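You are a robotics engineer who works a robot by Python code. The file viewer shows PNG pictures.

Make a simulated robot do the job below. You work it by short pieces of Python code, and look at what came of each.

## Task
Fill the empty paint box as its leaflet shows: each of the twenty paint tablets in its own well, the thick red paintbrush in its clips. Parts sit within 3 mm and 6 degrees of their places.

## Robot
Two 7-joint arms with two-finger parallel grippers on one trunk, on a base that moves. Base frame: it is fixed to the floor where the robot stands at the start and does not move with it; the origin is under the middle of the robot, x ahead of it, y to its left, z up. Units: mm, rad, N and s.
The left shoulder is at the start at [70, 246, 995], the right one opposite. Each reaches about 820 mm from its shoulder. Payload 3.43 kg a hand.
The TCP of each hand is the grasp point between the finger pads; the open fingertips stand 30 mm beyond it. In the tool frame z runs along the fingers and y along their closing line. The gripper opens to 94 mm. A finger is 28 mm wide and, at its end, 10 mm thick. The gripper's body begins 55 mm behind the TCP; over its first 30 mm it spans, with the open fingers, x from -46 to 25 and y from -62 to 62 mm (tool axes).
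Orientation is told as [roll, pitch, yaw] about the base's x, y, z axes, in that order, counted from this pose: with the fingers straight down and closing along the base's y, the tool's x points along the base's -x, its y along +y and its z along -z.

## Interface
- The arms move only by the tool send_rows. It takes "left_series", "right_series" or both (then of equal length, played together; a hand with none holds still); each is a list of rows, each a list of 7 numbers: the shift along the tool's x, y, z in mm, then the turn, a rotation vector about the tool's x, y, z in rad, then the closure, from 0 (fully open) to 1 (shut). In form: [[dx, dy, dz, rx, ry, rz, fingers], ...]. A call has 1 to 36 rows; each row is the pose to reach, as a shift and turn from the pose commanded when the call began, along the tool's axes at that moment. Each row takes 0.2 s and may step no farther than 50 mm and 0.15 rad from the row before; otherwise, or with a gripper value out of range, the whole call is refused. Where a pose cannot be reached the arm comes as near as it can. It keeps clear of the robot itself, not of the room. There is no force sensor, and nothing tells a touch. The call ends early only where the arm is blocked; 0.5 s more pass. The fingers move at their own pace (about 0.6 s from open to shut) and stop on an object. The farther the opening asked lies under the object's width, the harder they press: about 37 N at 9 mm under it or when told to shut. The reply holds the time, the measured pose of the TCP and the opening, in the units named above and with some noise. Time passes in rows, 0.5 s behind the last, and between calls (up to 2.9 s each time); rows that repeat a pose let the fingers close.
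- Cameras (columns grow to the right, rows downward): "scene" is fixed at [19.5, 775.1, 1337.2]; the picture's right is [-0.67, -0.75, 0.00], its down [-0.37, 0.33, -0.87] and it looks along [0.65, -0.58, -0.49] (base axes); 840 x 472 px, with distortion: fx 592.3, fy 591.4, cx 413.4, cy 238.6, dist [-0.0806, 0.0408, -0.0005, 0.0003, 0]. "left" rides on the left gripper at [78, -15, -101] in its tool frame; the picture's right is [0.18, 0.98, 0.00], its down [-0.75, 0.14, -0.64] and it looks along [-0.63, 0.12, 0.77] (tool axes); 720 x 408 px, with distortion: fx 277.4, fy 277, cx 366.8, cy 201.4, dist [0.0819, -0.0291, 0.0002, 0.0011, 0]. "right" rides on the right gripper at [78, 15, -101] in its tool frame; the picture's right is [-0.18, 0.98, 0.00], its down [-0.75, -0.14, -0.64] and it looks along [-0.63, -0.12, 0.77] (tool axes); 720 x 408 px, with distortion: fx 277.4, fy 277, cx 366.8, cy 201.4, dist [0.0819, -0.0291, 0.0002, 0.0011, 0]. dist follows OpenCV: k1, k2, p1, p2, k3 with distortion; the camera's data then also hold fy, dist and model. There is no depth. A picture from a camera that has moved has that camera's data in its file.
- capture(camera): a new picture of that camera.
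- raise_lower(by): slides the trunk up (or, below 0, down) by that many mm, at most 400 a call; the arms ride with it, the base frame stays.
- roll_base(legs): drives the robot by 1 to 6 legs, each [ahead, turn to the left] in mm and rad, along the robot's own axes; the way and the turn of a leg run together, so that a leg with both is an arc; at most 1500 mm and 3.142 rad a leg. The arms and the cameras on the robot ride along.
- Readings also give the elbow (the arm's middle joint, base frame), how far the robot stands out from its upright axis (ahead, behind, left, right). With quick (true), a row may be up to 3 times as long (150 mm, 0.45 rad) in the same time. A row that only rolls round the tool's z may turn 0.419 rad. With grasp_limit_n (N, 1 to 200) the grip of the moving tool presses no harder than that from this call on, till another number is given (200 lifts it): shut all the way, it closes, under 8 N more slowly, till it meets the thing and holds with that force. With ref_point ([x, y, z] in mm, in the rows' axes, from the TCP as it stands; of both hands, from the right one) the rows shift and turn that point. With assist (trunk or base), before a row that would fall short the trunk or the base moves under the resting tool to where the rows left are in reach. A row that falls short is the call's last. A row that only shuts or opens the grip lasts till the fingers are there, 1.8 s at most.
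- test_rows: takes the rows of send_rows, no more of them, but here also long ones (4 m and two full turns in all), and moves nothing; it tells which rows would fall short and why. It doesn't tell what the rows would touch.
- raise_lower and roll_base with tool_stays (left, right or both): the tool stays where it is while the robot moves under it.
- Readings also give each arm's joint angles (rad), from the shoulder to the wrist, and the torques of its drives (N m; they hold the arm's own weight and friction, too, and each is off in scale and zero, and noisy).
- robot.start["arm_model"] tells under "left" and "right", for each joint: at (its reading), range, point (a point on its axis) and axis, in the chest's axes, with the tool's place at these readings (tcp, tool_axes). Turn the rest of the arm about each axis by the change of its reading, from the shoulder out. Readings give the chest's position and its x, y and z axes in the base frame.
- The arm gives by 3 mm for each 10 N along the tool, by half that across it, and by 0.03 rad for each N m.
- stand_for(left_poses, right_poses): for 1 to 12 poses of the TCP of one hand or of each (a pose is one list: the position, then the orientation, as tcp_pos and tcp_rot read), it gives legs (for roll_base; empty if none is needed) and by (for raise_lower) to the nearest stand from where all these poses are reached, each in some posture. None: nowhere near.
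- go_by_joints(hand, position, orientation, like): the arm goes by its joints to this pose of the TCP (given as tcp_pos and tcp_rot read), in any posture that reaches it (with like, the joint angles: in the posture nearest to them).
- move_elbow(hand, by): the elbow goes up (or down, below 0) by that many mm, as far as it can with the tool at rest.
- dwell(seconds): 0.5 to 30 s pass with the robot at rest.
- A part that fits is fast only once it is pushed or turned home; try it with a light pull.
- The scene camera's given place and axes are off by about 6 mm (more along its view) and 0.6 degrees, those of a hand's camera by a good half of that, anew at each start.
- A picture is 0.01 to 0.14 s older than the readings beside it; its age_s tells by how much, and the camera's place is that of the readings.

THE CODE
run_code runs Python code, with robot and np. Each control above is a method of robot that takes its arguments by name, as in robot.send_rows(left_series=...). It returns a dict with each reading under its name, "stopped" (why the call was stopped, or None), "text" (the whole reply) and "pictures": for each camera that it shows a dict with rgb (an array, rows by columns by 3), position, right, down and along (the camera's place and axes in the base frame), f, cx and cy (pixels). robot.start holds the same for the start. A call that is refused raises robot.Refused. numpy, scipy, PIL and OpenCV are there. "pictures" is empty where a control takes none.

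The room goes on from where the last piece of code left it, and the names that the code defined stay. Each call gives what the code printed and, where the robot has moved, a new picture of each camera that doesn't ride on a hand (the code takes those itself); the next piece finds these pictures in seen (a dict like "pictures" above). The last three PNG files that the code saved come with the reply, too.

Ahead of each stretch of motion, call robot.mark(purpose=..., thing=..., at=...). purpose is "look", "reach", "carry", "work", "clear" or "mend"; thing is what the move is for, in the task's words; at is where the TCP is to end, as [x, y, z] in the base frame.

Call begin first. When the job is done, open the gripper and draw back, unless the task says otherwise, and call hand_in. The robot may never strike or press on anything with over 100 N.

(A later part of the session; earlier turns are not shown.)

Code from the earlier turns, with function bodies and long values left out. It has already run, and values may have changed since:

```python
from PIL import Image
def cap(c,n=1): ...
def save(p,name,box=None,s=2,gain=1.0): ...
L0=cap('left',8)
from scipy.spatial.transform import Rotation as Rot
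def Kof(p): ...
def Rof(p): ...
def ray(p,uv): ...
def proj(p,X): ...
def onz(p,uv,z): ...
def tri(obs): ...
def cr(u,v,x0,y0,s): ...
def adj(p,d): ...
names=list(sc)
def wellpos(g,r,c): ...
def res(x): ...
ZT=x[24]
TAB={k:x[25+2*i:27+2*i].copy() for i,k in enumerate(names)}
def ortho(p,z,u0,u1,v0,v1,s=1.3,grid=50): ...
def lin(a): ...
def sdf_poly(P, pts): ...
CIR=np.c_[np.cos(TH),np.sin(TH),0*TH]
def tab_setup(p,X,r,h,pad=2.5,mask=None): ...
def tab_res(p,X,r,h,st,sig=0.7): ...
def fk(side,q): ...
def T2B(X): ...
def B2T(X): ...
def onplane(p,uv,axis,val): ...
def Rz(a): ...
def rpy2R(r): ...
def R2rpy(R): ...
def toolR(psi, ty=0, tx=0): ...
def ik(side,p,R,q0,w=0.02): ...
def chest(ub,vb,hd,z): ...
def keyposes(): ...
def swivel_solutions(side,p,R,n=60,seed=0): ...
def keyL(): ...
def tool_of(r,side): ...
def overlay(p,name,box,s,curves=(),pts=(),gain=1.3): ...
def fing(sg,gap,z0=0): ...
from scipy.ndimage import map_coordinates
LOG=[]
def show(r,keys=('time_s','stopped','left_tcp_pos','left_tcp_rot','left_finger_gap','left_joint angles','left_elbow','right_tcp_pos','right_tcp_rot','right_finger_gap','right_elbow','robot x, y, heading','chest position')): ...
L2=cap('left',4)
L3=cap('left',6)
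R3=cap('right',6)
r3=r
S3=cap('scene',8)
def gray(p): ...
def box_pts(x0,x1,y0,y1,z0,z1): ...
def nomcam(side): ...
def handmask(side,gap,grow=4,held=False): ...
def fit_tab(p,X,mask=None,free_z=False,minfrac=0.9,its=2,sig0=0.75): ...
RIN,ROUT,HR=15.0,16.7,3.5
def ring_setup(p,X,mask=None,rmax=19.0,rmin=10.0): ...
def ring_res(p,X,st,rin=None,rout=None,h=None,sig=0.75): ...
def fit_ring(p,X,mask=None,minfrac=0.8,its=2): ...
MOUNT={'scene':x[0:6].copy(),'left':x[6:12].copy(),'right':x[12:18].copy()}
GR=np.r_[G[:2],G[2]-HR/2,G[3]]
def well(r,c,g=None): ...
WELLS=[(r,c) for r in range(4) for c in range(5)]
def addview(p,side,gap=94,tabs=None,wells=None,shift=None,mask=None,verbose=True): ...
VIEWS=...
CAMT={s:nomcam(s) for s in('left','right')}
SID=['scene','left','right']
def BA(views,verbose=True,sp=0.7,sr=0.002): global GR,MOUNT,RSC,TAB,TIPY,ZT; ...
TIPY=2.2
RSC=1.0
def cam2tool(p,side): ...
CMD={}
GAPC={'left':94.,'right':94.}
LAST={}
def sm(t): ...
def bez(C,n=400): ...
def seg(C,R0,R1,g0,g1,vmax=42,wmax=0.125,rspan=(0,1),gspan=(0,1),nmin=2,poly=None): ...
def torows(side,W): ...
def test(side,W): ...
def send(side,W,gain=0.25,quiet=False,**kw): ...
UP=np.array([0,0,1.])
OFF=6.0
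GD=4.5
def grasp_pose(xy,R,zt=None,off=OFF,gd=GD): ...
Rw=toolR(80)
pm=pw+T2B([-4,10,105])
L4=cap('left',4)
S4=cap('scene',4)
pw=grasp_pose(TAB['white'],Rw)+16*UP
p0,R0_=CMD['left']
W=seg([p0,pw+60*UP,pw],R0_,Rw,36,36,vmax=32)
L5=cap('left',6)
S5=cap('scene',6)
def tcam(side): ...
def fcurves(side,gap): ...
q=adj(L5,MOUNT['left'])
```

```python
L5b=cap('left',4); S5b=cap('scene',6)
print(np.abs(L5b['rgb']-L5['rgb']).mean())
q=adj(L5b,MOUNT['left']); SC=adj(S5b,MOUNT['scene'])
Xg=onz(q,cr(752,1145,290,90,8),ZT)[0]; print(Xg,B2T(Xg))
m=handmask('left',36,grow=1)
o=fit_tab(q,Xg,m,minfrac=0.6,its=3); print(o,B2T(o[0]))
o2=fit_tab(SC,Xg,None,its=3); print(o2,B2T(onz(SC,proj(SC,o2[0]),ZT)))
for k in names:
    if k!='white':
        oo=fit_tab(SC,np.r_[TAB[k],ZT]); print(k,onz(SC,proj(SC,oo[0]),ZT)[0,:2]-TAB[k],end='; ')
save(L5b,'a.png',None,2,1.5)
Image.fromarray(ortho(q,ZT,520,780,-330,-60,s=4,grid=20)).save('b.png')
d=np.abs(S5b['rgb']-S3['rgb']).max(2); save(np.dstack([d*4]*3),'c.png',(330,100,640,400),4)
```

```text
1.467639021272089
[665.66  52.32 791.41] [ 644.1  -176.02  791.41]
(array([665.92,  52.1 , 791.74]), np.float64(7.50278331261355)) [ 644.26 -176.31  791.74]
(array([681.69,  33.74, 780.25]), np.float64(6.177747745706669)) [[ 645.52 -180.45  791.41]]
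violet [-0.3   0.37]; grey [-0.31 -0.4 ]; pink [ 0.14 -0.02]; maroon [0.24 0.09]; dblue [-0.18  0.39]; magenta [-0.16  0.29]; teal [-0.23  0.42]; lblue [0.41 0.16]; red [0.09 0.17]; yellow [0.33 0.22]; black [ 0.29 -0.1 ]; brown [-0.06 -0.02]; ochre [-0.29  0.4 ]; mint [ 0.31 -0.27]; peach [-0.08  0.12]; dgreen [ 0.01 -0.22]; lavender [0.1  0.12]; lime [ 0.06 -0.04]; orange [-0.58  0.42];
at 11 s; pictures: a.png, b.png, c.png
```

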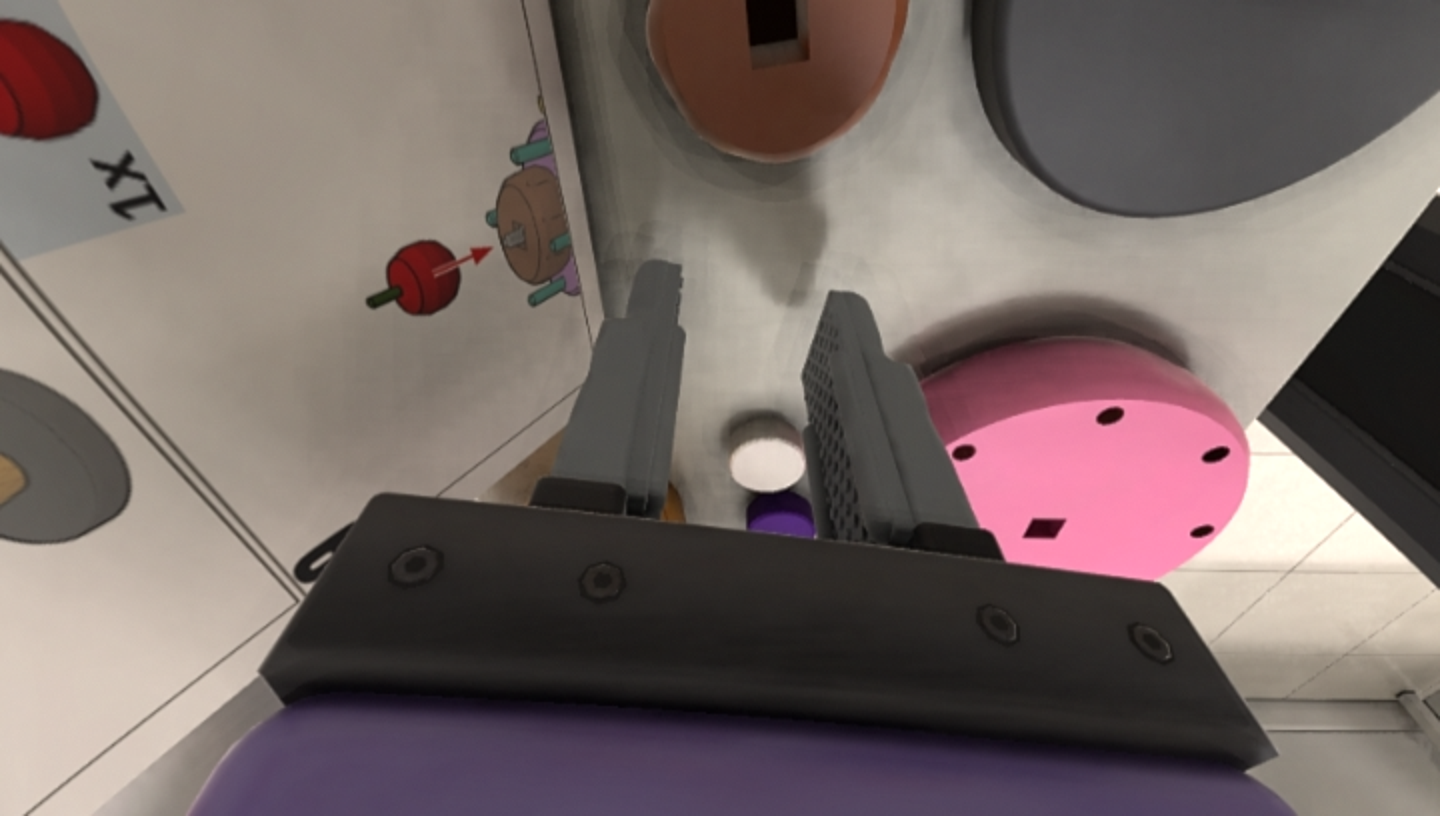

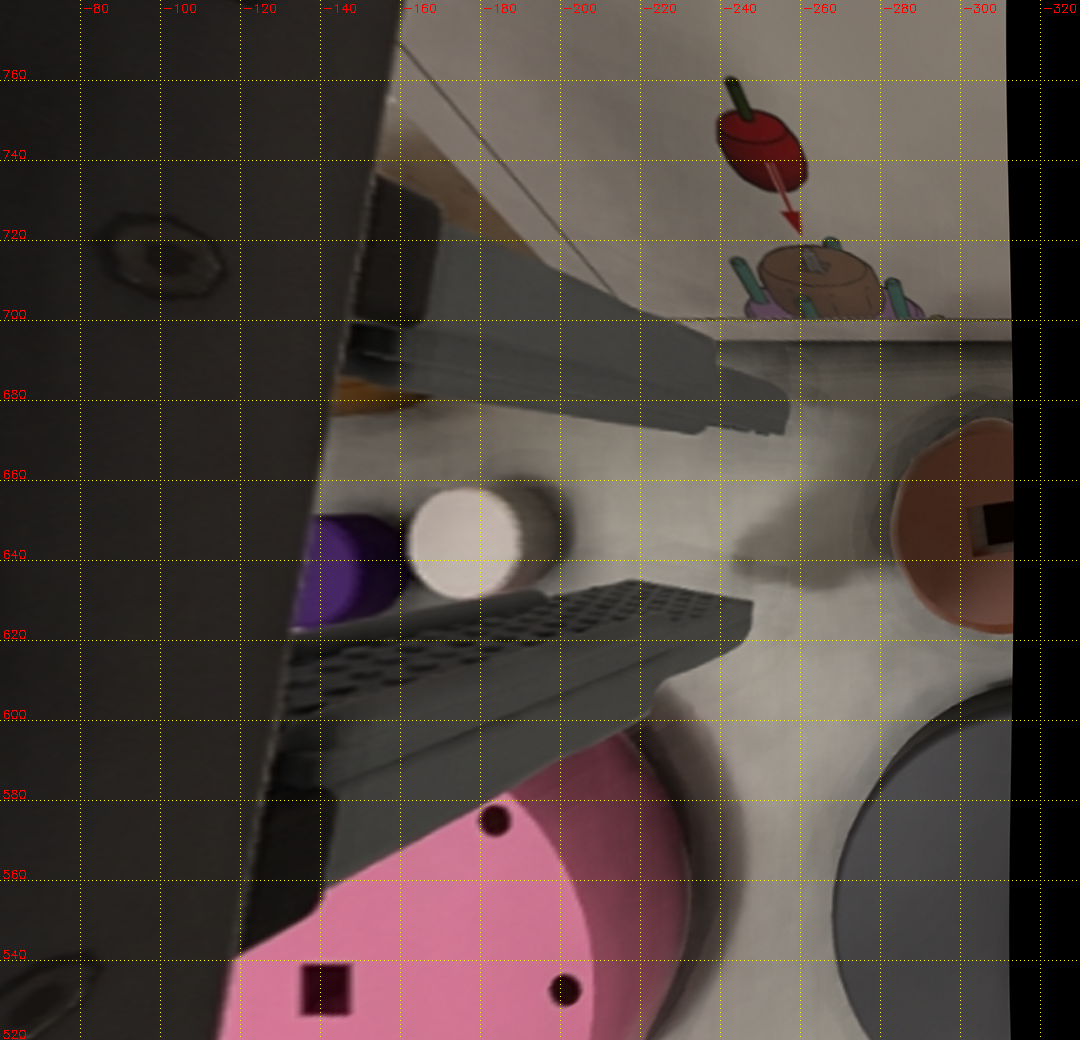

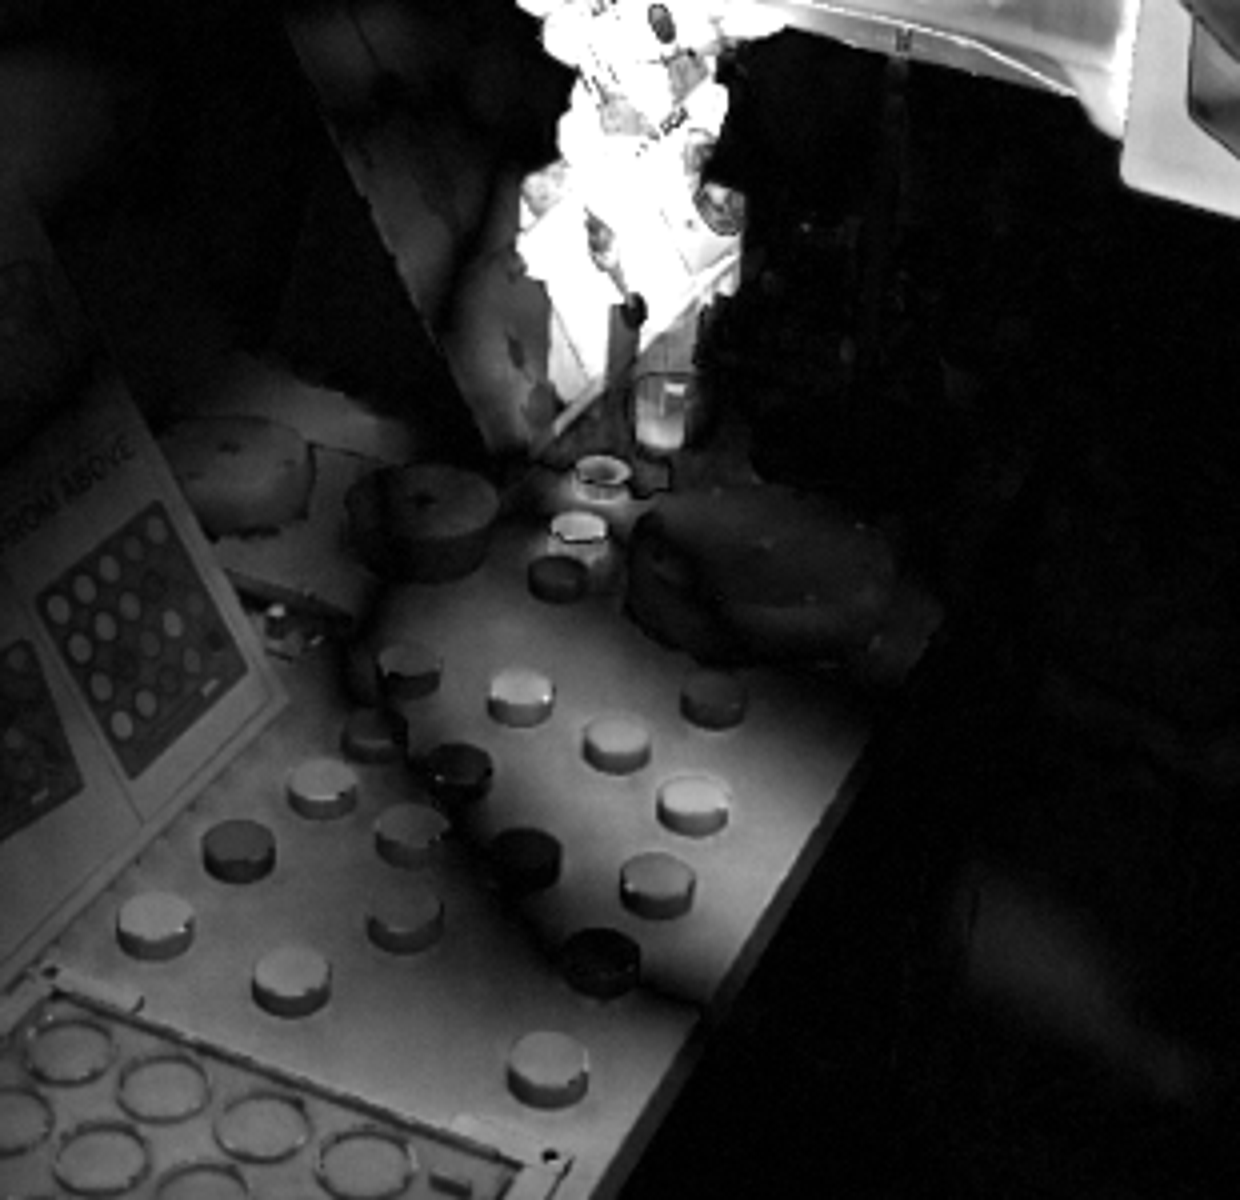

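```python
def edge_pts(p,c,A,B,n=9,w=3.0):
    out=[]; g=np.sqrt(lin(p['rgb']).mean(2))
    for t in np.linspace(0,1,n):
        X=np.array(A)*(1-t)+np.array(B)*t; uv=proj(c,X)[0]; d=proj(c,X+1e-2*(np.array(B)-A))[0]-uv; d/=np.linalg.norm(d); nn=np.array([-d[1],d[0]])
        for it in range(2):
            s=np.arange(-w,w+.01,.1); pr=np.mean([map_coordinates(g,[(uv[1]+k*d[1])+s*nn[1],(uv[0]+k*d[0])+s*nn[0]],order=3) for k in(-.7,0,.7)],0)
            gr=np.abs(np.gradient(pr)); ww=np.clip(gr-0.5*gr.max(),0,None); uv=uv+nn*np.sum(ww*s)/ww.sum()
        out.append(np.r_[uv,abs(pr[-1]-pr[0])])
    return np.array(out)
def fedges(gap,ty,hw=14,zt=30,side='left'):
    g=gap/2+ty; m=1 if side=='left' else -1
    E={'E1':([11,m*g,zt],[-11,m*g,zt]),'E2':([-hw,m*g,26],[-hw,m*g,14]),'E3':([hw,m*(g+1.5),zt],[hw,m*(g+4),zt]),'E4':([hw,-m*(g+1.5),zt],[hw,-m*(g+4),zt])}
    if gap>60: E['E5']=([11,-m*g,zt],[-11,-m*g,zt]); E['E6']=([-hw,-m*g,26],[-hw,-m*g,14])
    else: E['E7']=([hw,-m*g,28],[hw,-m*g,12])
    return E
FE=[]
for nm,p,gap in [('L0',L0,94.05),('L2',L2,94.05),('L3',L3,94.05),('L4',L4,36.15),('L5',L5,36.15),('L5b',L5b,36.15)]:
    c=tcam('left')
    for k,(A,B) in fedges(gap,1.4).items():
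        e=edge_pts(p,c,A,B,n=7 if k not in('E3','E4') else 3); a,b=proj(c,[A,B]); d=(b-a)/np.linalg.norm(b-a); nn=np.array([-d[1],d[0]])
        print(nm,k,(e[:,:2]-a)@nn,round(e[:,2].mean(),2))
        FE.append((nm,'left',gap,k,e))
pk=tri([(VIEWS[5]['cam'],cr(545,129,0,0,2)),(VIEWS[6]['cam'],cr(957,58,0,0,2)),(VIEWS[7]['cam'],cr(938,313,0,0,2)),(adj(L5b,MOUNT['left']),cr(1044,528,0,0,2)),(VIEWS[0]['cam'],cr(903,527,340,130,5))]); print(B2T(pk[0]),pk[1])
cn=tri([(VIEWS[5]['cam'],cr(618,285,0,0,2)),(VIEWS[6]['cam'],cr(1019,214,0,0,2)),(VIEWS[0]['cam'],cr(478,474,340,130,5))]); print(B2T(cn[0]),cn[1])
br=tri([(VIEWS[5]['cam'],cr(438,241,0,0,2)),(VIEWS[6]['cam'],cr(827,236,0,0,2)),(VIEWS[0]['cam'],cr(793,334,340,130,5))]); print(B2T(br[0]),br[1])
pu=tri([(VIEWS[5]['cam'],cr(636,364,0,0,2)),(VIEWS[7]['cam'],cr(427,359,0,0,2)),(VIEWS[0]['cam'],cr(238,410,340,130,5))]); print(B2T(pu[0]),pu[1])
c=VIEWS[7]['cam']
overlay(L4,'a.png',(160,0,560,280),3.8,[proj(c,pk[0]+CIR*62-15*UP),proj(c,pk[0]+CIR*54),proj(c,cn[0]+CIR*35),proj(c,pu[0]+CIR*42-15*UP)])
```

```text
L0 E1 [0.26 0.36 0.3  0.18 0.37 0.3  0.31] 0.35
L0 E2 [-0.05 -0.16 -0.34 -0.33 -0.2  -0.19 -0.29] 0.34
L0 E3 [-0.42 -0.34 -0.69] 0.21
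L0 E4 [0.28 0.03 0.44] 0.1
L0 E5 [0.7  0.47 0.55 0.79 0.87 0.89 0.97] 0.1
L0 E6 [1.4  0.44 0.42 0.97 1.06 0.85 0.22] 0.22
L2 E1 [0.56 0.82 0.09 0.13 0.34 0.34 1.87] 0.3
L2 E2 [3.71 2.8  3.51 0.96 0.51 0.91 0.18] 0.09
L2 E3 [ 0.79 -1.15 -2.78] 0.03
L2 E4 [2.55 0.06 0.47] 0.04
L2 E5 [ 0.58  0.52  0.59  0.63  0.9   0.89 -0.25] 0.13
L2 E6 [1.09 0.41 0.3  0.95 1.03 0.82 0.19] 0.2
L3 E1 [1.61 0.59 0.28 0.18 0.34 0.34 0.34] 0.36
L3 E2 [-0.06 -0.22 -0.3  -0.35  0.08 -0.25  2.91] 0.17
L3 E3 [-3.57 -0.89 -0.98] 0.12
L3 E4 [0.3  0.01 0.46] 0.11
L3 E5 [ 0.71  0.49  0.37 -0.53  0.04  0.77  0.89] 0.06
L3 E6 [1.06 0.38 0.32 0.92 1.05 0.82 0.21] 0.2
L4 E1 [1.03 1.21 0.82 1.2  1.39 1.2  1.27] 0.17
L4 E2 [1.05 0.8  1.   1.31 0.86 0.89 0.79] 0.31
L4 E3 [-0.37 -0.55 -0.84] 0.34
L4 E4 [0.1  0.31 0.89] 0.17
L4 E7 [-0.5  -0.71 -2.14 -1.97 -1.15 -2.31 -2.26] 0.15
L5 E1 [1.36 1.3  1.27 1.22 1.39 1.19 1.26] 0.26
L5 E2 [1.04 0.82 1.   1.3  0.9  0.91 0.77] 0.22
L5 E3 [-0.38 -0.56 -0.84] 0.26
L5 E4 [0.1  0.34 0.92] 0.14
L5 E7 [-0.51 -0.53 -2.17 -1.94 -1.18 -2.25 -2.32] 0.18
L5b E1 [1.37 1.3  1.27 1.22 1.4  1.19 1.26] 0.26
L5b E2 [1.04 0.81 1.   1.3  0.9  0.93 0.8 ] 0.24
L5b E3 [-0.39 -0.57 -0.85] 0.27
L5b E4 [0.1  0.35 0.92] 0.14
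L5b E7 [-0.53 -0.52 -2.15 -1.94 -1.2  -2.31 -2.31] 0.18
[ 553.15 -171.29  813.06] [array([-0.4,  0.2]), array([0.3, 0.1]), array([0.5, 1. ]), array([-1.3, -1.5]), array([0.3, 0.1])]
[ 707.49 -141.31  808.83] [array([-0.1,  0. ]), array([0.2, 0.3]), array([0.3, 0.3])]
[ 648.9  -310.25  807.32] [array([-0. ,  0.3]), array([0.1, 0. ]), array([0.3, 0.2])]
[ 811.54 -141.93  810.21] [array([-0. ,  0.2]), array([ 0.4, -0.1]), array([0.1, 0.1])]
at 11 s; pictures: a.png
```

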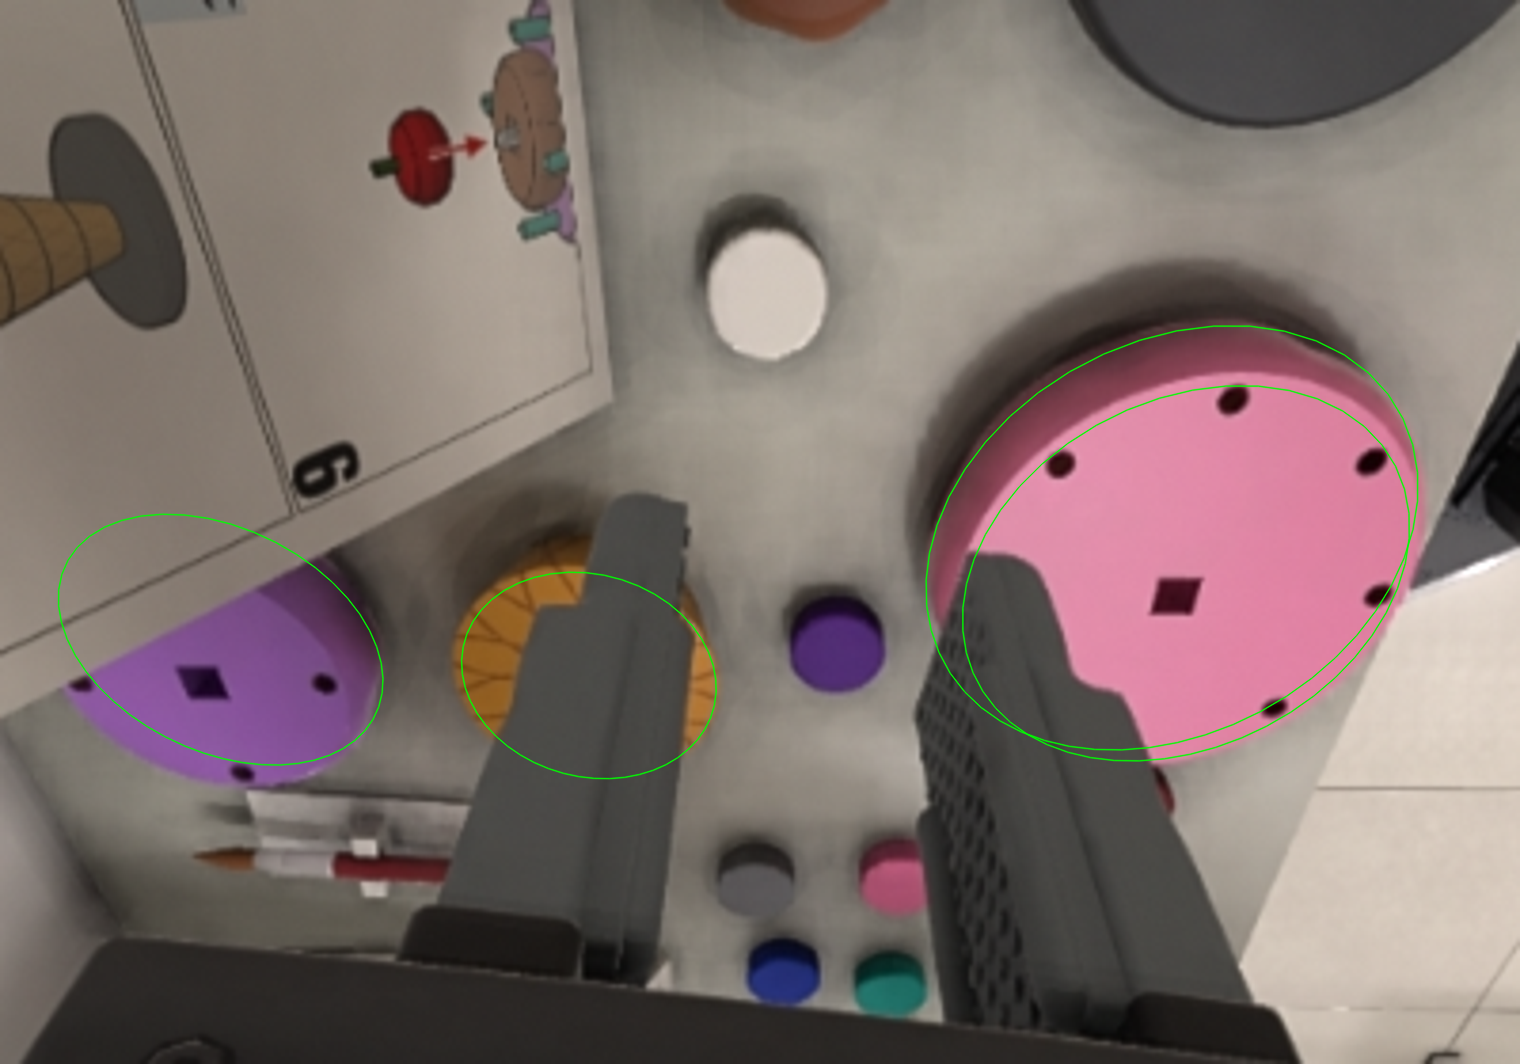

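```python
import inspect
FEU=[f for f in FE if f[0] in('L0','L5')]
def fres(m,ty,ex):
    o=[]
    for nm,side,gap,k,e in FEU:
        c=adj(CAMT[side],m[side]); dy={'E1':ex[0],'E5':ex[0],'E2':ex[1],'E6':ex[1],'E7':ex[2]}.get(k,0)
        A,B=fedges(gap,ty+dy,14+ex[3],30+ex[4],side)[k]; a,b=proj(c,[A,B]); d=(b-a)/np.linalg.norm(b-a)
        o.append(np.median((e[:,:2]-a)@np.array([-d[1],d[0]]))/0.15)
    return np.array(o)
EX=np.zeros(5)
def BA(views,verbose=True,sp=0.6,sr=0.0015,its=4):
    global MOUNT,GR,ZT,TAB,TIPY,RSC,EX,BASD
    nv=len(views); nt=len(names)
    x0=np.r_[MOUNT['scene'],MOUNT['left'],MOUNT['right'],GR,ZT,TIPY,RSC,EX,np.array([TAB[k] for k in names]).ravel(),np.array([v['d'] for v in views]).ravel()]
    o0=30; o1=30+2*nt
    def vres(x,i):
        v=views[i]; m=x[6*SID.index(v['side']):][:6]; d=x[o1+6*i:][:6]; c=adj(adj(v['p'],m),d)
        sc_=v['side']=='scene'
        o=[d[:3]/(0.01 if sc_ else sp),d[3:]/(1e-5 if sc_ else sr)]
        ks=list(v['tab'])
        if ks:
            X=np.array([[*x[o0+2*names.index(k):][:2],x[22]] for k in ks]); D=np.array([v['tab'][k][1] for k in ks])
            o.append(((proj(c,X)-np.array([v['tab'][k][0] for k in ks]))/(0.2+25/D)[:,None]).ravel())
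            o.append((np.linalg.norm(X-c['position'],axis=1)*x[24]/D-1)/(0.004+D*3e-5))
        ks=list(v['well'])
        if ks:
            X=np.array([well(*k,x[18:22])+[0,0,HR/2] for k in ks])
            o.append(((proj(c,X)-np.array([v['well'][k][0] for k in ks]))/0.3).ravel())
        return np.concatenate(o)
    def pri(x):
        o=[x[0:3]/np.array([4,4,6]),x[3:6]/0.008,x[6:9]/np.array([2.2,2.2,3]),x[9:12]/0.005,x[12:15]/np.array([2.2,2.2,3]),x[15:18]/0.005,[(x[23]-1)/1.5],[(x[24]-1)/0.015],x[25:30]/np.array([.3,.3,.3,.3,.4])]
        o.append(fres({'left':x[6:12],'right':x[12:18]},x[23],x[25:30]))
        return np.concatenate(o)
    eps=np.full(len(x0),1e-3)
    for b in [3,9,15]+[o1+6*i+3 for i in range(nv)]: eps[b:b+3]=1e-6
    eps[21]=1e-6; eps[24]=1e-5
    x=x0.copy()
    for it in range(its):
        blocks=[pri(x)]+[vres(x,i) for i in range(nv)]; off=np.cumsum([0]+[len(b) for b in blocks]); r=np.concatenate(blocks)
        J=np.zeros((len(r),len(x)))
        for j in range(30):
            y=x.copy(); y[j]+=eps[j]; J[:off[1],j]=(pri(y)-blocks[0])/eps[j]
        for i,v in enumerate(views):
            b=6*SID.index(v['side']); js=list(range(b,b+6))+list(range(18,25))+list(range(o1+6*i,o1+6*i+6))+[o0+2*names.index(k)+e for k in v['tab'] for e in(0,1)]
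            for j in js:
                y=x.copy(); y[j]+=eps[j]; J[off[i+1]:off[i+2],j]=(vres(y,i)-blocks[i+1])/eps[j]
        w=1/np.sqrt(1+(r/2.5)**2) if it>0 else np.ones(len(r)); w[:off[1]]=1
        H=(J*w[:,None]).T@(J*w[:,None])+np.diag(1e-12/eps**2); x=x-np.linalg.solve(H,(J*w[:,None]).T@(r*w))
    sd=BASD=np.sqrt(np.diag(np.linalg.inv(H)))
    for i,s_ in enumerate(SID): MOUNT[s_]=x[6*i:6*i+6].copy()
    GR=x[18:22].copy(); ZT=x[22]; TIPY=x[23]; RSC=x[24]; EX=x[25:30].copy()
    for i,k in enumerate(names): TAB[k]=x[o0+2*i:o0+2*i+2].copy()
    for i,v in enumerate(views): v['d']=x[o1+6*i:][:6].copy(); v['cam']=adj(adj(v['p'],MOUNT[v['side']]),v['d']); v['rms']=np.sqrt(np.mean(vres(x,i)**2))
    if verbose:
        np.set_printoptions(precision=2)
        for i,s_ in enumerate(SID): print(s_,MOUNT[s_]*[1,1,1,1e3,1e3,1e3],'sd',sd[6*i:6*i+6]*[1,1,1,1e3,1e3,1e3])
        print('grid',GR[:3],round(GR[3],4),'ZT',round(ZT,2),'tipy',round(TIPY,2),'rsc',round(RSC,4),'EX',EX,'sd',sd[18:25]); print('fing',pri(x)[25:])
        for v in views[-4:]: print(v['side'],round(v['rms'],2),v['d']*[1,1,1,1e3,1e3,1e3])
def retire(k,new):
    names.append(new); TAB[new]=TAB[k].copy()
    for v in VIEWS:
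        if k in v['tab']: v['tab'][new]=v['tab'].pop(k)
COLS=list(names)
retire('white','white0'); TAB['white']=o[0][:2].copy()
V5=addview(L5b,'left',36,tabs=['white'],wells=[],mask=handmask('left',38,grow=0)); print(V5['tab']); 
if not V5['tab']: V5['tab']['white']=(proj(q,o[0])[0],np.linalg.norm(o[0]-q['position']),o[1])
VIEWS.append(V5); BA(VIEWS); print(B2T([*TAB['white'],0]))
# clearance model
def surf(x0,x1,y0,y1,z0,z1,st):
    g=lambda a,b:np.linspace(a,b,max(2,int(abs(b-a)/st)+1)); X,Y,Z=np.meshgrid(g(x0,x1),g(y0,y1),g(z0,z1),indexing='ij')
    k=np.zeros(X.shape,bool); k[[0,-1]]=1; k[:,[0,-1]]=1; k[:,:,[0,-1]]=1
    return np.c_[X[k],Y[k],Z[k]]
def handpts(gap,side='left'):
    g=gap/2; sg=1 if side=='left' else -1; L=[]
    for s_ in(1,-1):
        L+= [surf(-14,14,s_*g,s_*(g+11),10,30,3),surf(-14.5,14.5,s_*g,s_*(g+18),-55,10,7)]
    L+=[surf(-25,25,-max(52,g+16),max(52,g+16),-90,-55,10),surf(-46,-25,-14,14,-105,-55,10)]
    for z,r_ in [(-90,38),(-110,40),(-130,40),(-150,42),(-170,50),(-190,52),(-220,55)]: L.append(CIR[::2]*r_+[0,0,z])
    L.append(surf(70,112,-sg*17-18,-sg*17+18,-140,-90,10))
    return np.concatenate(L)
CYL={'pinkscoop':(553,-171.3,63.5,813.5),'cone':(707.5,-141.3,37,809),'brown':(649,-310,28,808),'purple':(811.5,-142,43,811),'rod':(553,-319,9,1012),'rodbase':(553,-319,54,797),'cherry':(624,-587,14,808),'cherrystalk':(624,-587,4,826),'c1':(518,-425,26,810),'c2':(516,-496,20,810),'c3':(524,-587,32,810),'peg1':(658,-513,4,825),'peg2':(624,-513,4,825),'peg3':(624,-478,4,825),'brushstand':(730,-50,22,806)}
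STATE={k:'table' for k in COLS}
TARGET=dict(zip('white peach pink magenta lavender yellow orange red maroon violet lime dgreen teal lblue dblue mint ochre brown grey black'.split(),WELLS))
def clearance(p,R,gap,side='left',skip=(),detail=False):
    X=B2T(p+handpts(gap,side)@R.T); D={}
    cy=dict(CYL)
    for k in COLS:
        if k in skip or STATE[k]=='hand': continue
        cy[k]=(*B2T([*TAB[k],0])[:2],14,ZT) if STATE[k]=='table' else (*B2T(well(*TARGET[k]))[:2],14.5,GR[2]+10)
    for k,(u,v,r_,z) in cy.items():
        if k in skip: continue
        a=np.hypot(X[:,0]-u,X[:,1]-v)-r_; b=X[:,2]-z
        D[k]=np.min(np.where((a>0)&(b>0),np.hypot(a,b),np.maximum(a,b)))
    for k,(v0,v1) in {'leaf1':(0,426),'leaf2':(-642,-216)}.items():
        a=(697-X[:,0])*0.866+(X[:,2]-782)*0.5; b=np.maximum(v0-X[:,1],X[:,1]-v1); c=(X[:,0]-697)*0.5+(X[:,2]-782)*0.866-303
        m=np.maximum(np.maximum(a,b),c); D[k]=np.min(np.where(m>0,np.sqrt(np.clip(a,0,None)**2+np.clip(b,0,None)**2+np.clip(c,0,None)**2),m))
    D['wall']=X[:,1].min()+637; D['back']=895-X[:,0].max()
    k=sorted(D,key=D.get)
    return [(n,round(float(D[n]),1)) for n in k[:3]] if detail else D[k[0]]
for psi in range(80,150,10):
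    print(psi,[(off,clearance(grasp_pose(TAB['white'],toolR(psi),off=off),toolR(psi),33,skip=['white'],detail=True)) for off in (4,7)])
```

```text
left 0 0
{}
scene [-5.08 -0.08  3.17 13.1  -0.43 -3.85] sd [1.39 1.28 0.97 1.08 1.37 1.41]
left [-2.63 -2.13  4.12  1.41  1.17 -2.84] sd [0.21 0.39 0.53 1.58 1.29 0.78]
right [-0.18  2.26  0.06 -1.46  0.07  3.69] sd [0.93 1.28 1.12 2.1  1.78 1.54]
grid [462.4  490.49 783.69] 0.3439 ZT 789.76 tipy 0.42 rsc 1.0039 EX [ 0.22  0.24 -0.48 -0.26 -0.06] sd [0.67 0.56 0.8  0.   0.83 0.19 0.  ]
fing [ 0.09 -0.39  0.4  -0.25  0.45 -0.08  0.22  0.02 -0.81 -0.17 -0.37]
left 0.62 [-0.09 -0.23  0.31 -0.25  0.43  0.2 ]
right 0.74 [-0.19  0.11 -0.08  0.12  0.8  -0.21]
left 0.59 [-0.14 -0.39  0.03 -0.89  0.21  0.15]
left 0.06 [-0.   -0.02  0.03 -0.04  0.    0.  ]
[ 644.05 -175.01    0.  ]
80 [(4, [('pinkscoop', -7.7), ('cone', 3.3), ('violet', 10.9)]), (7, [('pinkscoop', -7.7), ('cone', 5.9), ('violet', 13.9)])]
90 [(4, [('pinkscoop', -7.0), ('cone', 0.1), ('violet', 14.2)]), (7, [('pinkscoop', -6.8), ('cone', 2.1), ('violet', 16.9)])]
100 [(4, [('pinkscoop', -8.2), ('cone', -1.2), ('violet', 16.8)]), (7, [('pinkscoop', -7.7), ('cone', -0.1), ('violet', 19.5)])]
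110 [(4, [('pinkscoop', -8.2), ('cone', -0.3), ('violet', 13.5)]), (7, [('pinkscoop', -6.8), ('cone', -0.3), ('violet', 16.3)])]
120 [(4, [('pinkscoop', -6.3), ('cone', 0.3), ('violet', 10.3)]), (7, [('pinkscoop', -4.3), ('cone', 0.4), ('violet', 13.3)])]
130 [(4, [('pinkscoop', -2.9), ('cone', -1.0), ('violet', 7.3)]), (7, [('cone', -1.2), ('pinkscoop', -0.4), ('violet', 10.3)])]
140 [(4, [('cone', -3.7), ('pinkscoop', 1.7), ('violet', 3.5)]), (7, [('cone', -3.7), ('pinkscoop', 4.5), ('violet', 6.5)])]
at 11 s; pictures: none, as the robot has not moved
```

```python
c=tcam('left')
def ontool(c,uv,ax,val):
    d=ray(c,uv); t=(val-c['position'][ax])/d[:,ax]; return c['position']+d*t[:,None]
print(ontool(c,[cr(*u,290,90,8) for u in [(97,555),(185,552),(250,335),(290,320),(1215,700),(1320,742),(1150,490),(1090,448),(420,620),(395,582)]],0,14))
print(ontool(c,[(265.5,251),(270,240),(284,239),(488,264),(456,262)],0,14))
obs=[(5,(545,129)),(6,(957,58)),(7,(938,313))]
pk=tri([(VIEWS[i]['cam'],cr(*u,0,0,2)) for i,u in obs]+[(VIEWS[8]['cam'],cr(1044,528,0,0,2)),(VIEWS[0]['cam'],cr(903,527,340,130,5))]); print(B2T(pk[0]),pk[1])
cn=tri([(VIEWS[5]['cam'],cr(618,285,0,0,2)),(VIEWS[6]['cam'],cr(1019,214,0,0,2)),(VIEWS[0]['cam'],cr(478,474,340,130,5))]); print(B2T(cn[0]),cn[1])
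c=VIEWS[0]['cam']
overlay(S3,'a.png',(405,205,565,275),9,[proj(c,pk[0]+CIR*r_-h*UP) for r_,h in[(57,0),(62,10),(62,20),(57,30)]]+[proj(c,cn[0]+CIR*37),proj(c,cn[0]+CIR*31-27*UP)])
c=VIEWS[8]['cam']
overlay(L5b,'b.png',(430,140,650,310),6,[proj(c,pk[0]+CIR*r_-h*UP) for r_,h in[(57,0),(62,10),(62,20),(57,30)]])
c=VIEWS[6]['cam']
overlay(R3,'c.png',(420,0,560,140),8,[proj(c,pk[0]+CIR*r_-h*UP) for r_,h in[(57,0),(62,10)]]+[proj(c,cn[0]+CIR*37)])
```

```text
[[ 14.   -32.35   0.2 ]
 [ 14.   -28.22   1.76]
 [ 14.   -27.95  26.3 ]
 [ 14.   -25.9   29.09]
 [ 14.    27.04   2.89]
 [ 14.    32.3    0.32]
 [ 14.    27.69  25.67]
 [ 14.    24.56  29.98]
 [ 14.   -16.01  -1.09]
 [ 14.   -17.52   2.07]]
[[ 14.   -33.45 -47.34]
 [ 14.   -33.33 -43.39]
 [ 14.   -29.75 -42.46]
 [ 14.    31.99 -42.43]
 [ 14.    21.58 -43.27]]
[ 553.7  -170.47  811.54] [array([-0.4,  0.2]), array([0.3, 0. ]), array([0.6, 0.9]), array([-1.5, -1.5]), array([0.3, 0.1])]
[ 707.86 -140.67  807.16] [array([-0.1,  0. ]), array([0.2, 0.4]), array([0.4, 0.3])]
at 11 s; pictures: a.png, b.png, c.png
```

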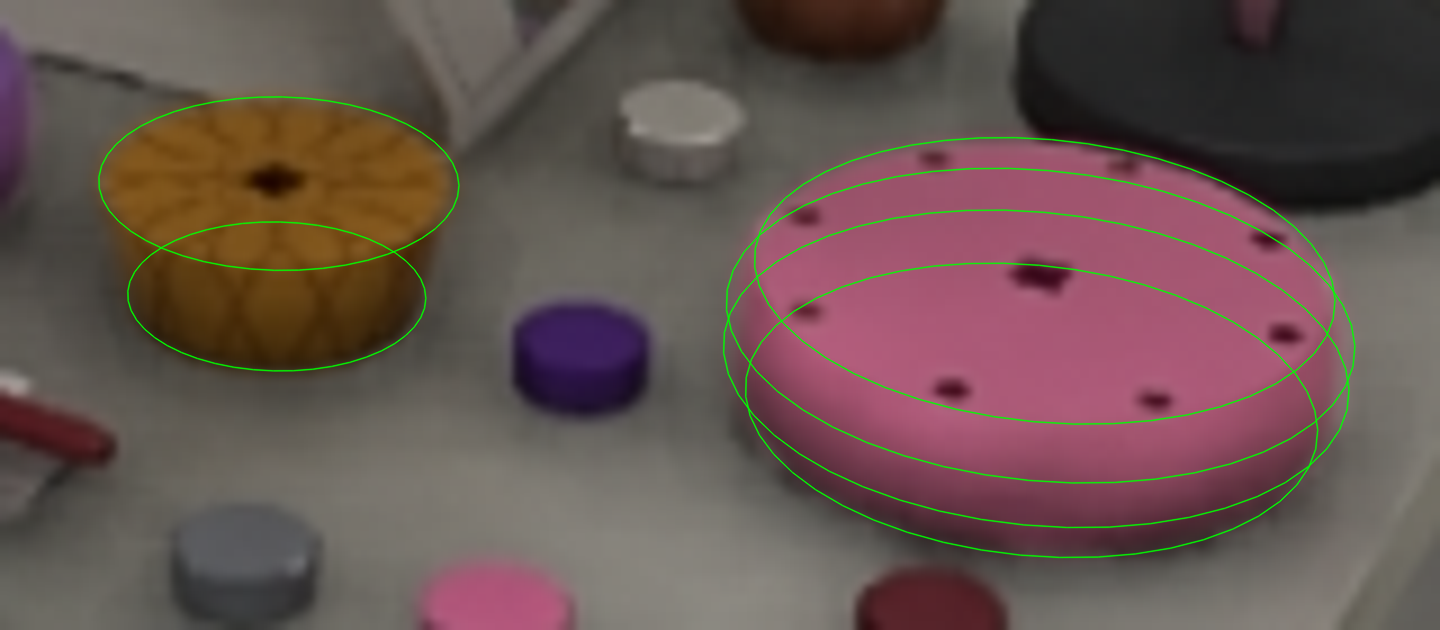

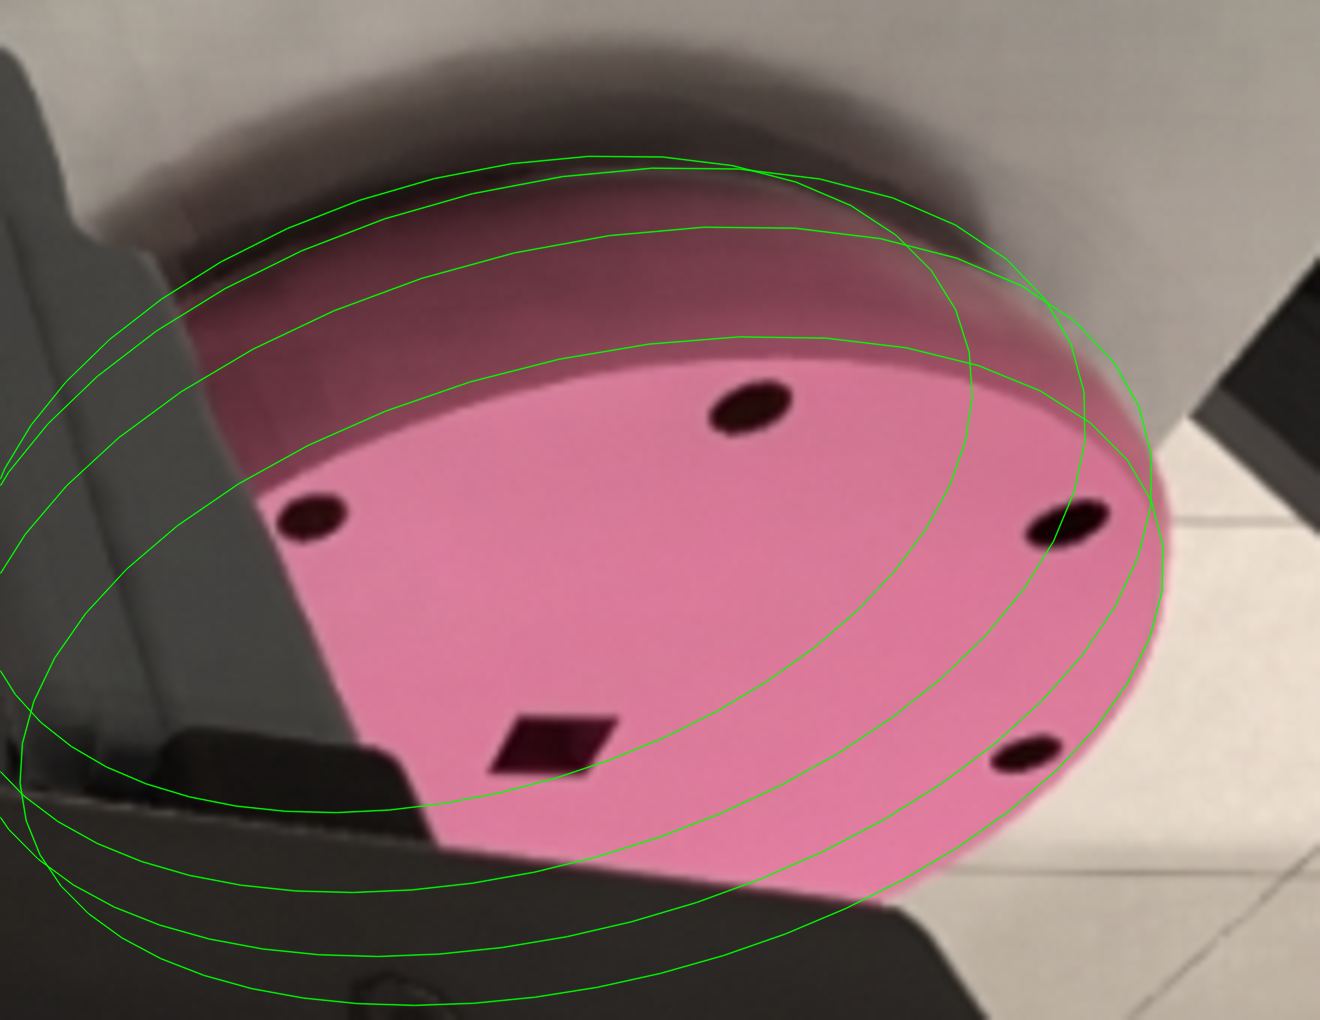

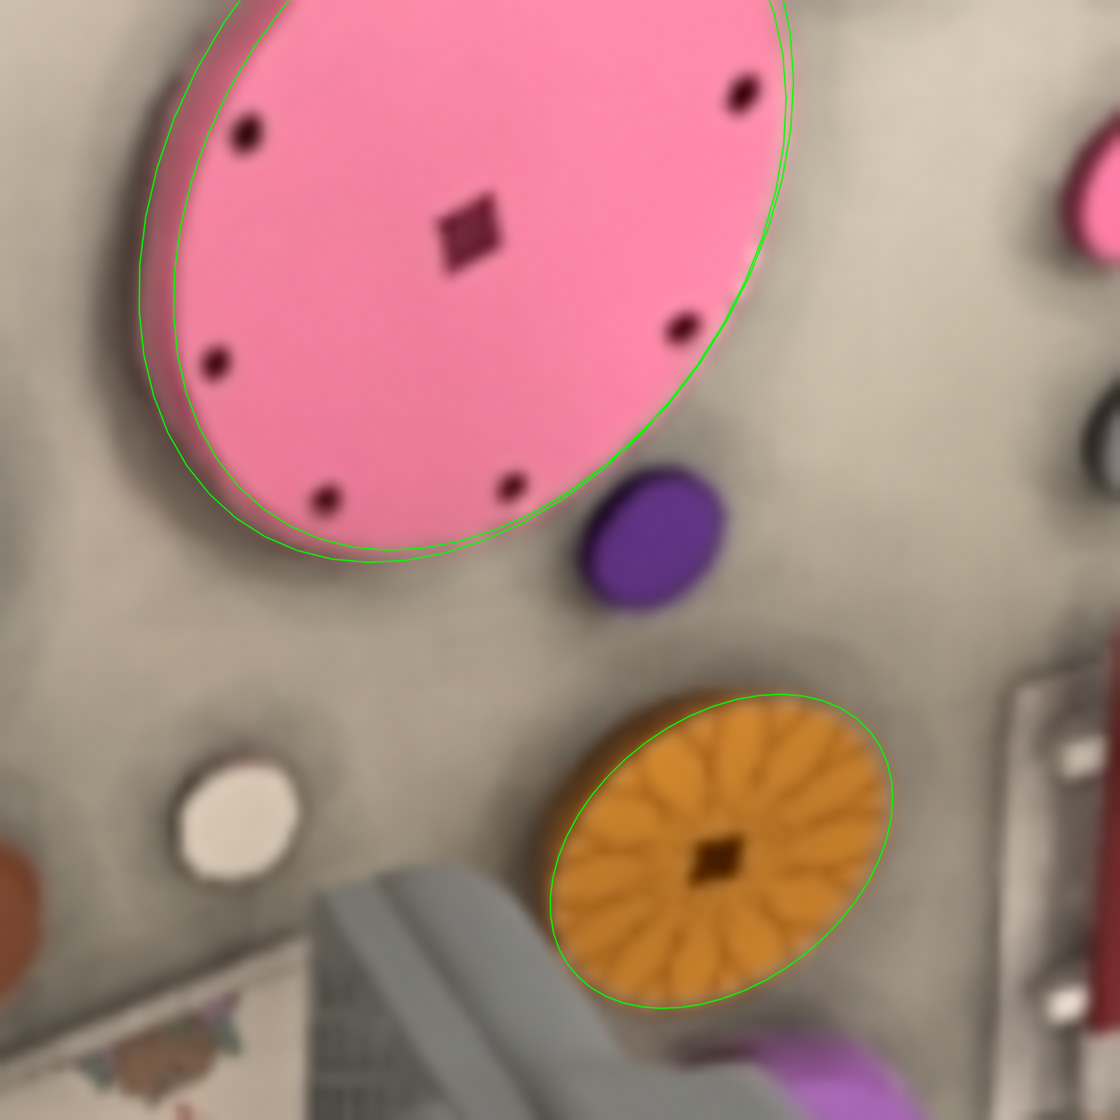

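```python
def handpts(gap,side='left'):
    g=gap/2; sg=1 if side=='left' else -1; L=[]
    for s_ in(1,-1):
        L+= [surf(-14,14,s_*g,s_*(g+10.3),3,30,2.5),surf(-14.5,14.5,s_*(g-2),s_*(g+15.5),-55,3,7)]
    L+=[surf(-25,25,-max(52,g+16),max(52,g+16),-90,-55,10),surf(-46,-25,-14,14,-105,-55,10)]
    for z,r_ in [(-90,38),(-110,40),(-130,40),(-150,42),(-170,50),(-190,52),(-220,55)]: L.append(CIR[::2]*r_+[0,0,z])
    L.append(surf(70,112,-sg*17-18,-sg*17+18,-140,-90,10))
    return np.concatenate(L)
CYL['pinkscoop']=(553.7,-170.8,61,811.5); CYL['cone']=(707.9,-140.7,36.5,807.2)
for psi in range(110,155,5):
    print(psi,[(off,clearance(grasp_pose(TAB['white'],toolR(psi),off=off),toolR(psi),34,skip=['white'],detail=True)) for off in (6,)])
print('violet')
for psi in range(0,185,10):
    print(psi,clearance(grasp_pose(TAB['violet'],toolR(psi)),toolR(psi),34,skip=['white','violet'],detail=True))
Rw=toolR(135); pw=grasp_pose(TAB['white'],Rw)+14*UP
p0,R0_=CMD['left']; print(B2T(p0),B2T(pw))
W=seg([p0,p0+T2B([0,10,14]),pw+T2B([3,-14,16]),pw],R0_,Rw,36,34,vmax=25,wmax=0.14)
for p,R,g in W: print(B2T(p),clearance(p,R,g,detail=True))
test('left',W)
```

```text
110 [(6, [('pinkscoop', 0.8), ('cone', 5.8), ('violet', 15.5)])]
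115 [(6, [('pinkscoop', 0.8), ('cone', 6.1), ('violet', 13.9)])]
120 [(6, [('pinkscoop', 0.8), ('cone', 6.2), ('violet', 12.3)])]
125 [(6, [('pinkscoop', 0.8), ('cone', 5.9), ('violet', 10.8)])]
130 [(6, [('pinkscoop', 2.0), ('cone', 5.4), ('violet', 9.3)])]
135 [(6, [('pinkscoop', 4.0), ('cone', 5.1), ('violet', 7.5)])]
140 [(6, [('cone', 4.1), ('violet', 5.5), ('pinkscoop', 6.3)])]
145 [(6, [('cone', 3.0), ('violet', 3.4), ('leaf2', 6.7)])]
150 [(6, [('violet', 1.0), ('cone', 2.3), ('leaf2', 9.2)])]
violet
0 [('pinkscoop', 3.2), ('cone', 26.5), ('pink', 56.4)]
10 [('pinkscoop', 7.4), ('cone', 23.8), ('pink', 59.1)]
20 [('pinkscoop', 10.3), ('cone', 20.3), ('pink', 58.9)]
30 [('pinkscoop', 7.7), ('cone', 15.4), ('pink', 58.3)]
40 [('pinkscoop', 3.9), ('cone', 10.5), ('pink', 59.1)]
50 [('pinkscoop', 0.2), ('cone', 6.9), ('pink', 61.1)]
60 [('pinkscoop', -2.8), ('cone', 5.2), ('leaf2', 61.4)]
70 [('pinkscoop', -4.3), ('cone', 4.7), ('leaf2', 60.8)]
80 [('pinkscoop', -4.2), ('cone', 5.1), ('leaf2', 61.6)]
90 [('pinkscoop', -2.5), ('cone', 5.1), ('leaf2', 63.9)]
100 [('pinkscoop', 0.6), ('cone', 4.4), ('leaf2', 64.8)]
110 [('pinkscoop', 0.8), ('cone', 1.4), ('leaf2', 49.0)]
120 [('cone', -0.5), ('pinkscoop', 0.8), ('leaf2', 35.1)]
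130 [('cone', -0.5), ('pinkscoop', 0.8), ('leaf2', 25.2)]
140 [('pinkscoop', 0.8), ('cone', 1.5), ('leaf2', 28.4)]
150 [('pinkscoop', 0.9), ('cone', 5.0), ('leaf2', 29.8)]
160 [('pinkscoop', 4.7), ('cone', 9.4), ('leaf2', 39.4)]
170 [('pinkscoop', 9.7), ('cone', 12.7), ('leaf2', 56.8)]
180 [('pinkscoop', 15.2), ('cone', 15.2), ('pink', 58.3)]
[ 656.17 -244.22  832.88] [ 648.29 -179.25  829.26]
[ 656.1  -241.61  835.65] [('leaf2', 21.8), ('pinkscoop', 32.1), ('white', 40.4)]
[ 655.7  -235.7   839.13] [('leaf2', 25.0), ('pinkscoop', 28.8), ('white', 38.4)]
[ 654.89 -226.99  841.57] [('pinkscoop', 24.0), ('leaf2', 25.8), ('white', 34.7)]
[ 653.76 -216.67  842.41] [('pinkscoop', 18.8), ('leaf2', 26.3), ('cone', 27.5)]
[ 652.44 -205.93  841.58] [('pinkscoop', 14.0), ('cone', 18.6), ('white', 23.5)]
[ 651.07 -195.89  839.23] [('pinkscoop', 10.3), ('cone', 12.8), ('white', 19.5)]
[ 649.81 -187.6   835.72] [('pinkscoop', 7.8), ('cone', 10.5), ('white', 16.0)]
[ 648.83 -181.95  831.9 ] [('pinkscoop', 6.7), ('cone', 7.8), ('white', 12.3)]
[ 648.29 -179.25  829.26] [('cone', 5.6), ('pinkscoop', 6.8), ('white', 10.0)]
9 rows: every row is in reach
at 11 s; pictures: scene
```

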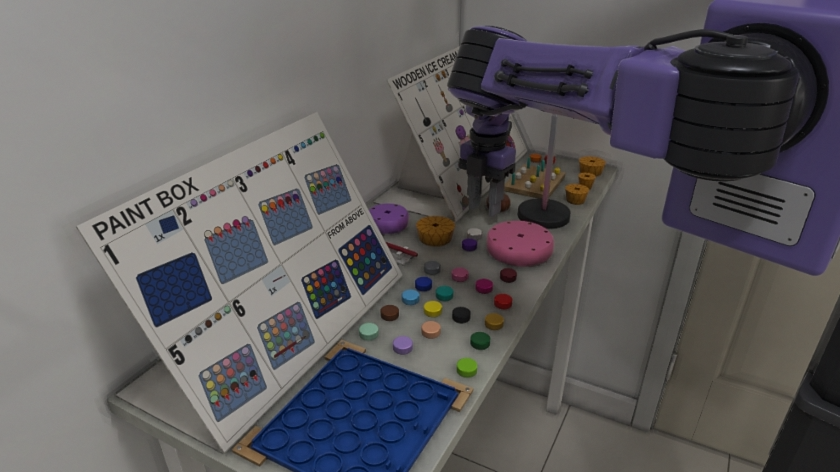

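```python
W=seg([p0,p0+T2B([0,12,14]),pw+T2B([1,-6,22]),pw],R0_,Rw,36,34,vmax=25,wmax=0.145,rspan=(0,0.9))
print([clearance(p,R,g).round(1) for p,R,g in W])
robot.mark(purpose='reach',thing='white paint tablet',at=list(map(float,grasp_pose(TAB['white'],Rw))))
r=send('left',W)
L6=cap('left',4)
q=adj(L6,MOUNT['left'])
o=fit_tab(q,np.r_[TAB['white'],ZT],handmask('left',36,grow=1),minfrac=0.5,its=3); print(o,B2T(o[0]),TAB['white'],ZT)
tp,tR=cam2tool(L6,'left'); print('tool',B2T(tp),tp-CMD['left'][0],'tablet in tool',tR.T@(o[0]-tp))
overlay(L6,'a.png',(290,90,470,240),8,fcurves('left',34)+[proj(q,o[0]+CIR*14),proj(q,o[0]+CIR*14-10*UP)],gain=1.3)
save(L6,'b.png',None,2,1.4)
```

```text
[np.float64(21.9), np.float64(24.9), np.float64(23.8), np.float64(18.7), np.float64(14.0), np.float64(10.0), np.float64(7.8), np.float64(6.5), np.float64(5.6)]
t=12.8 n=9 T=[ 645.04 -180.31  828.9 ] dp=[-2.7  -2.1  -0.36] dr=[ 3.19 -2.61  1.6 ] gap=34.7 q=[1.57 0.14 1.09 1.32 1.33 1.3  0.26] elb=[ 567.  114. 1167.] chz=1179.8
(array([639.88,  60.46, 748.54]), np.float64(9.36336485016356)) [ 622.59 -159.63  748.54] [665.27  53.25] 789.761028138999
tool [ 644.91 -180.25  829.66] [-2.17 -1.56  0.48] tablet in tool [-30.26   1.47  81.15]
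at 13 s; pictures: scene, a.png, b.png
```

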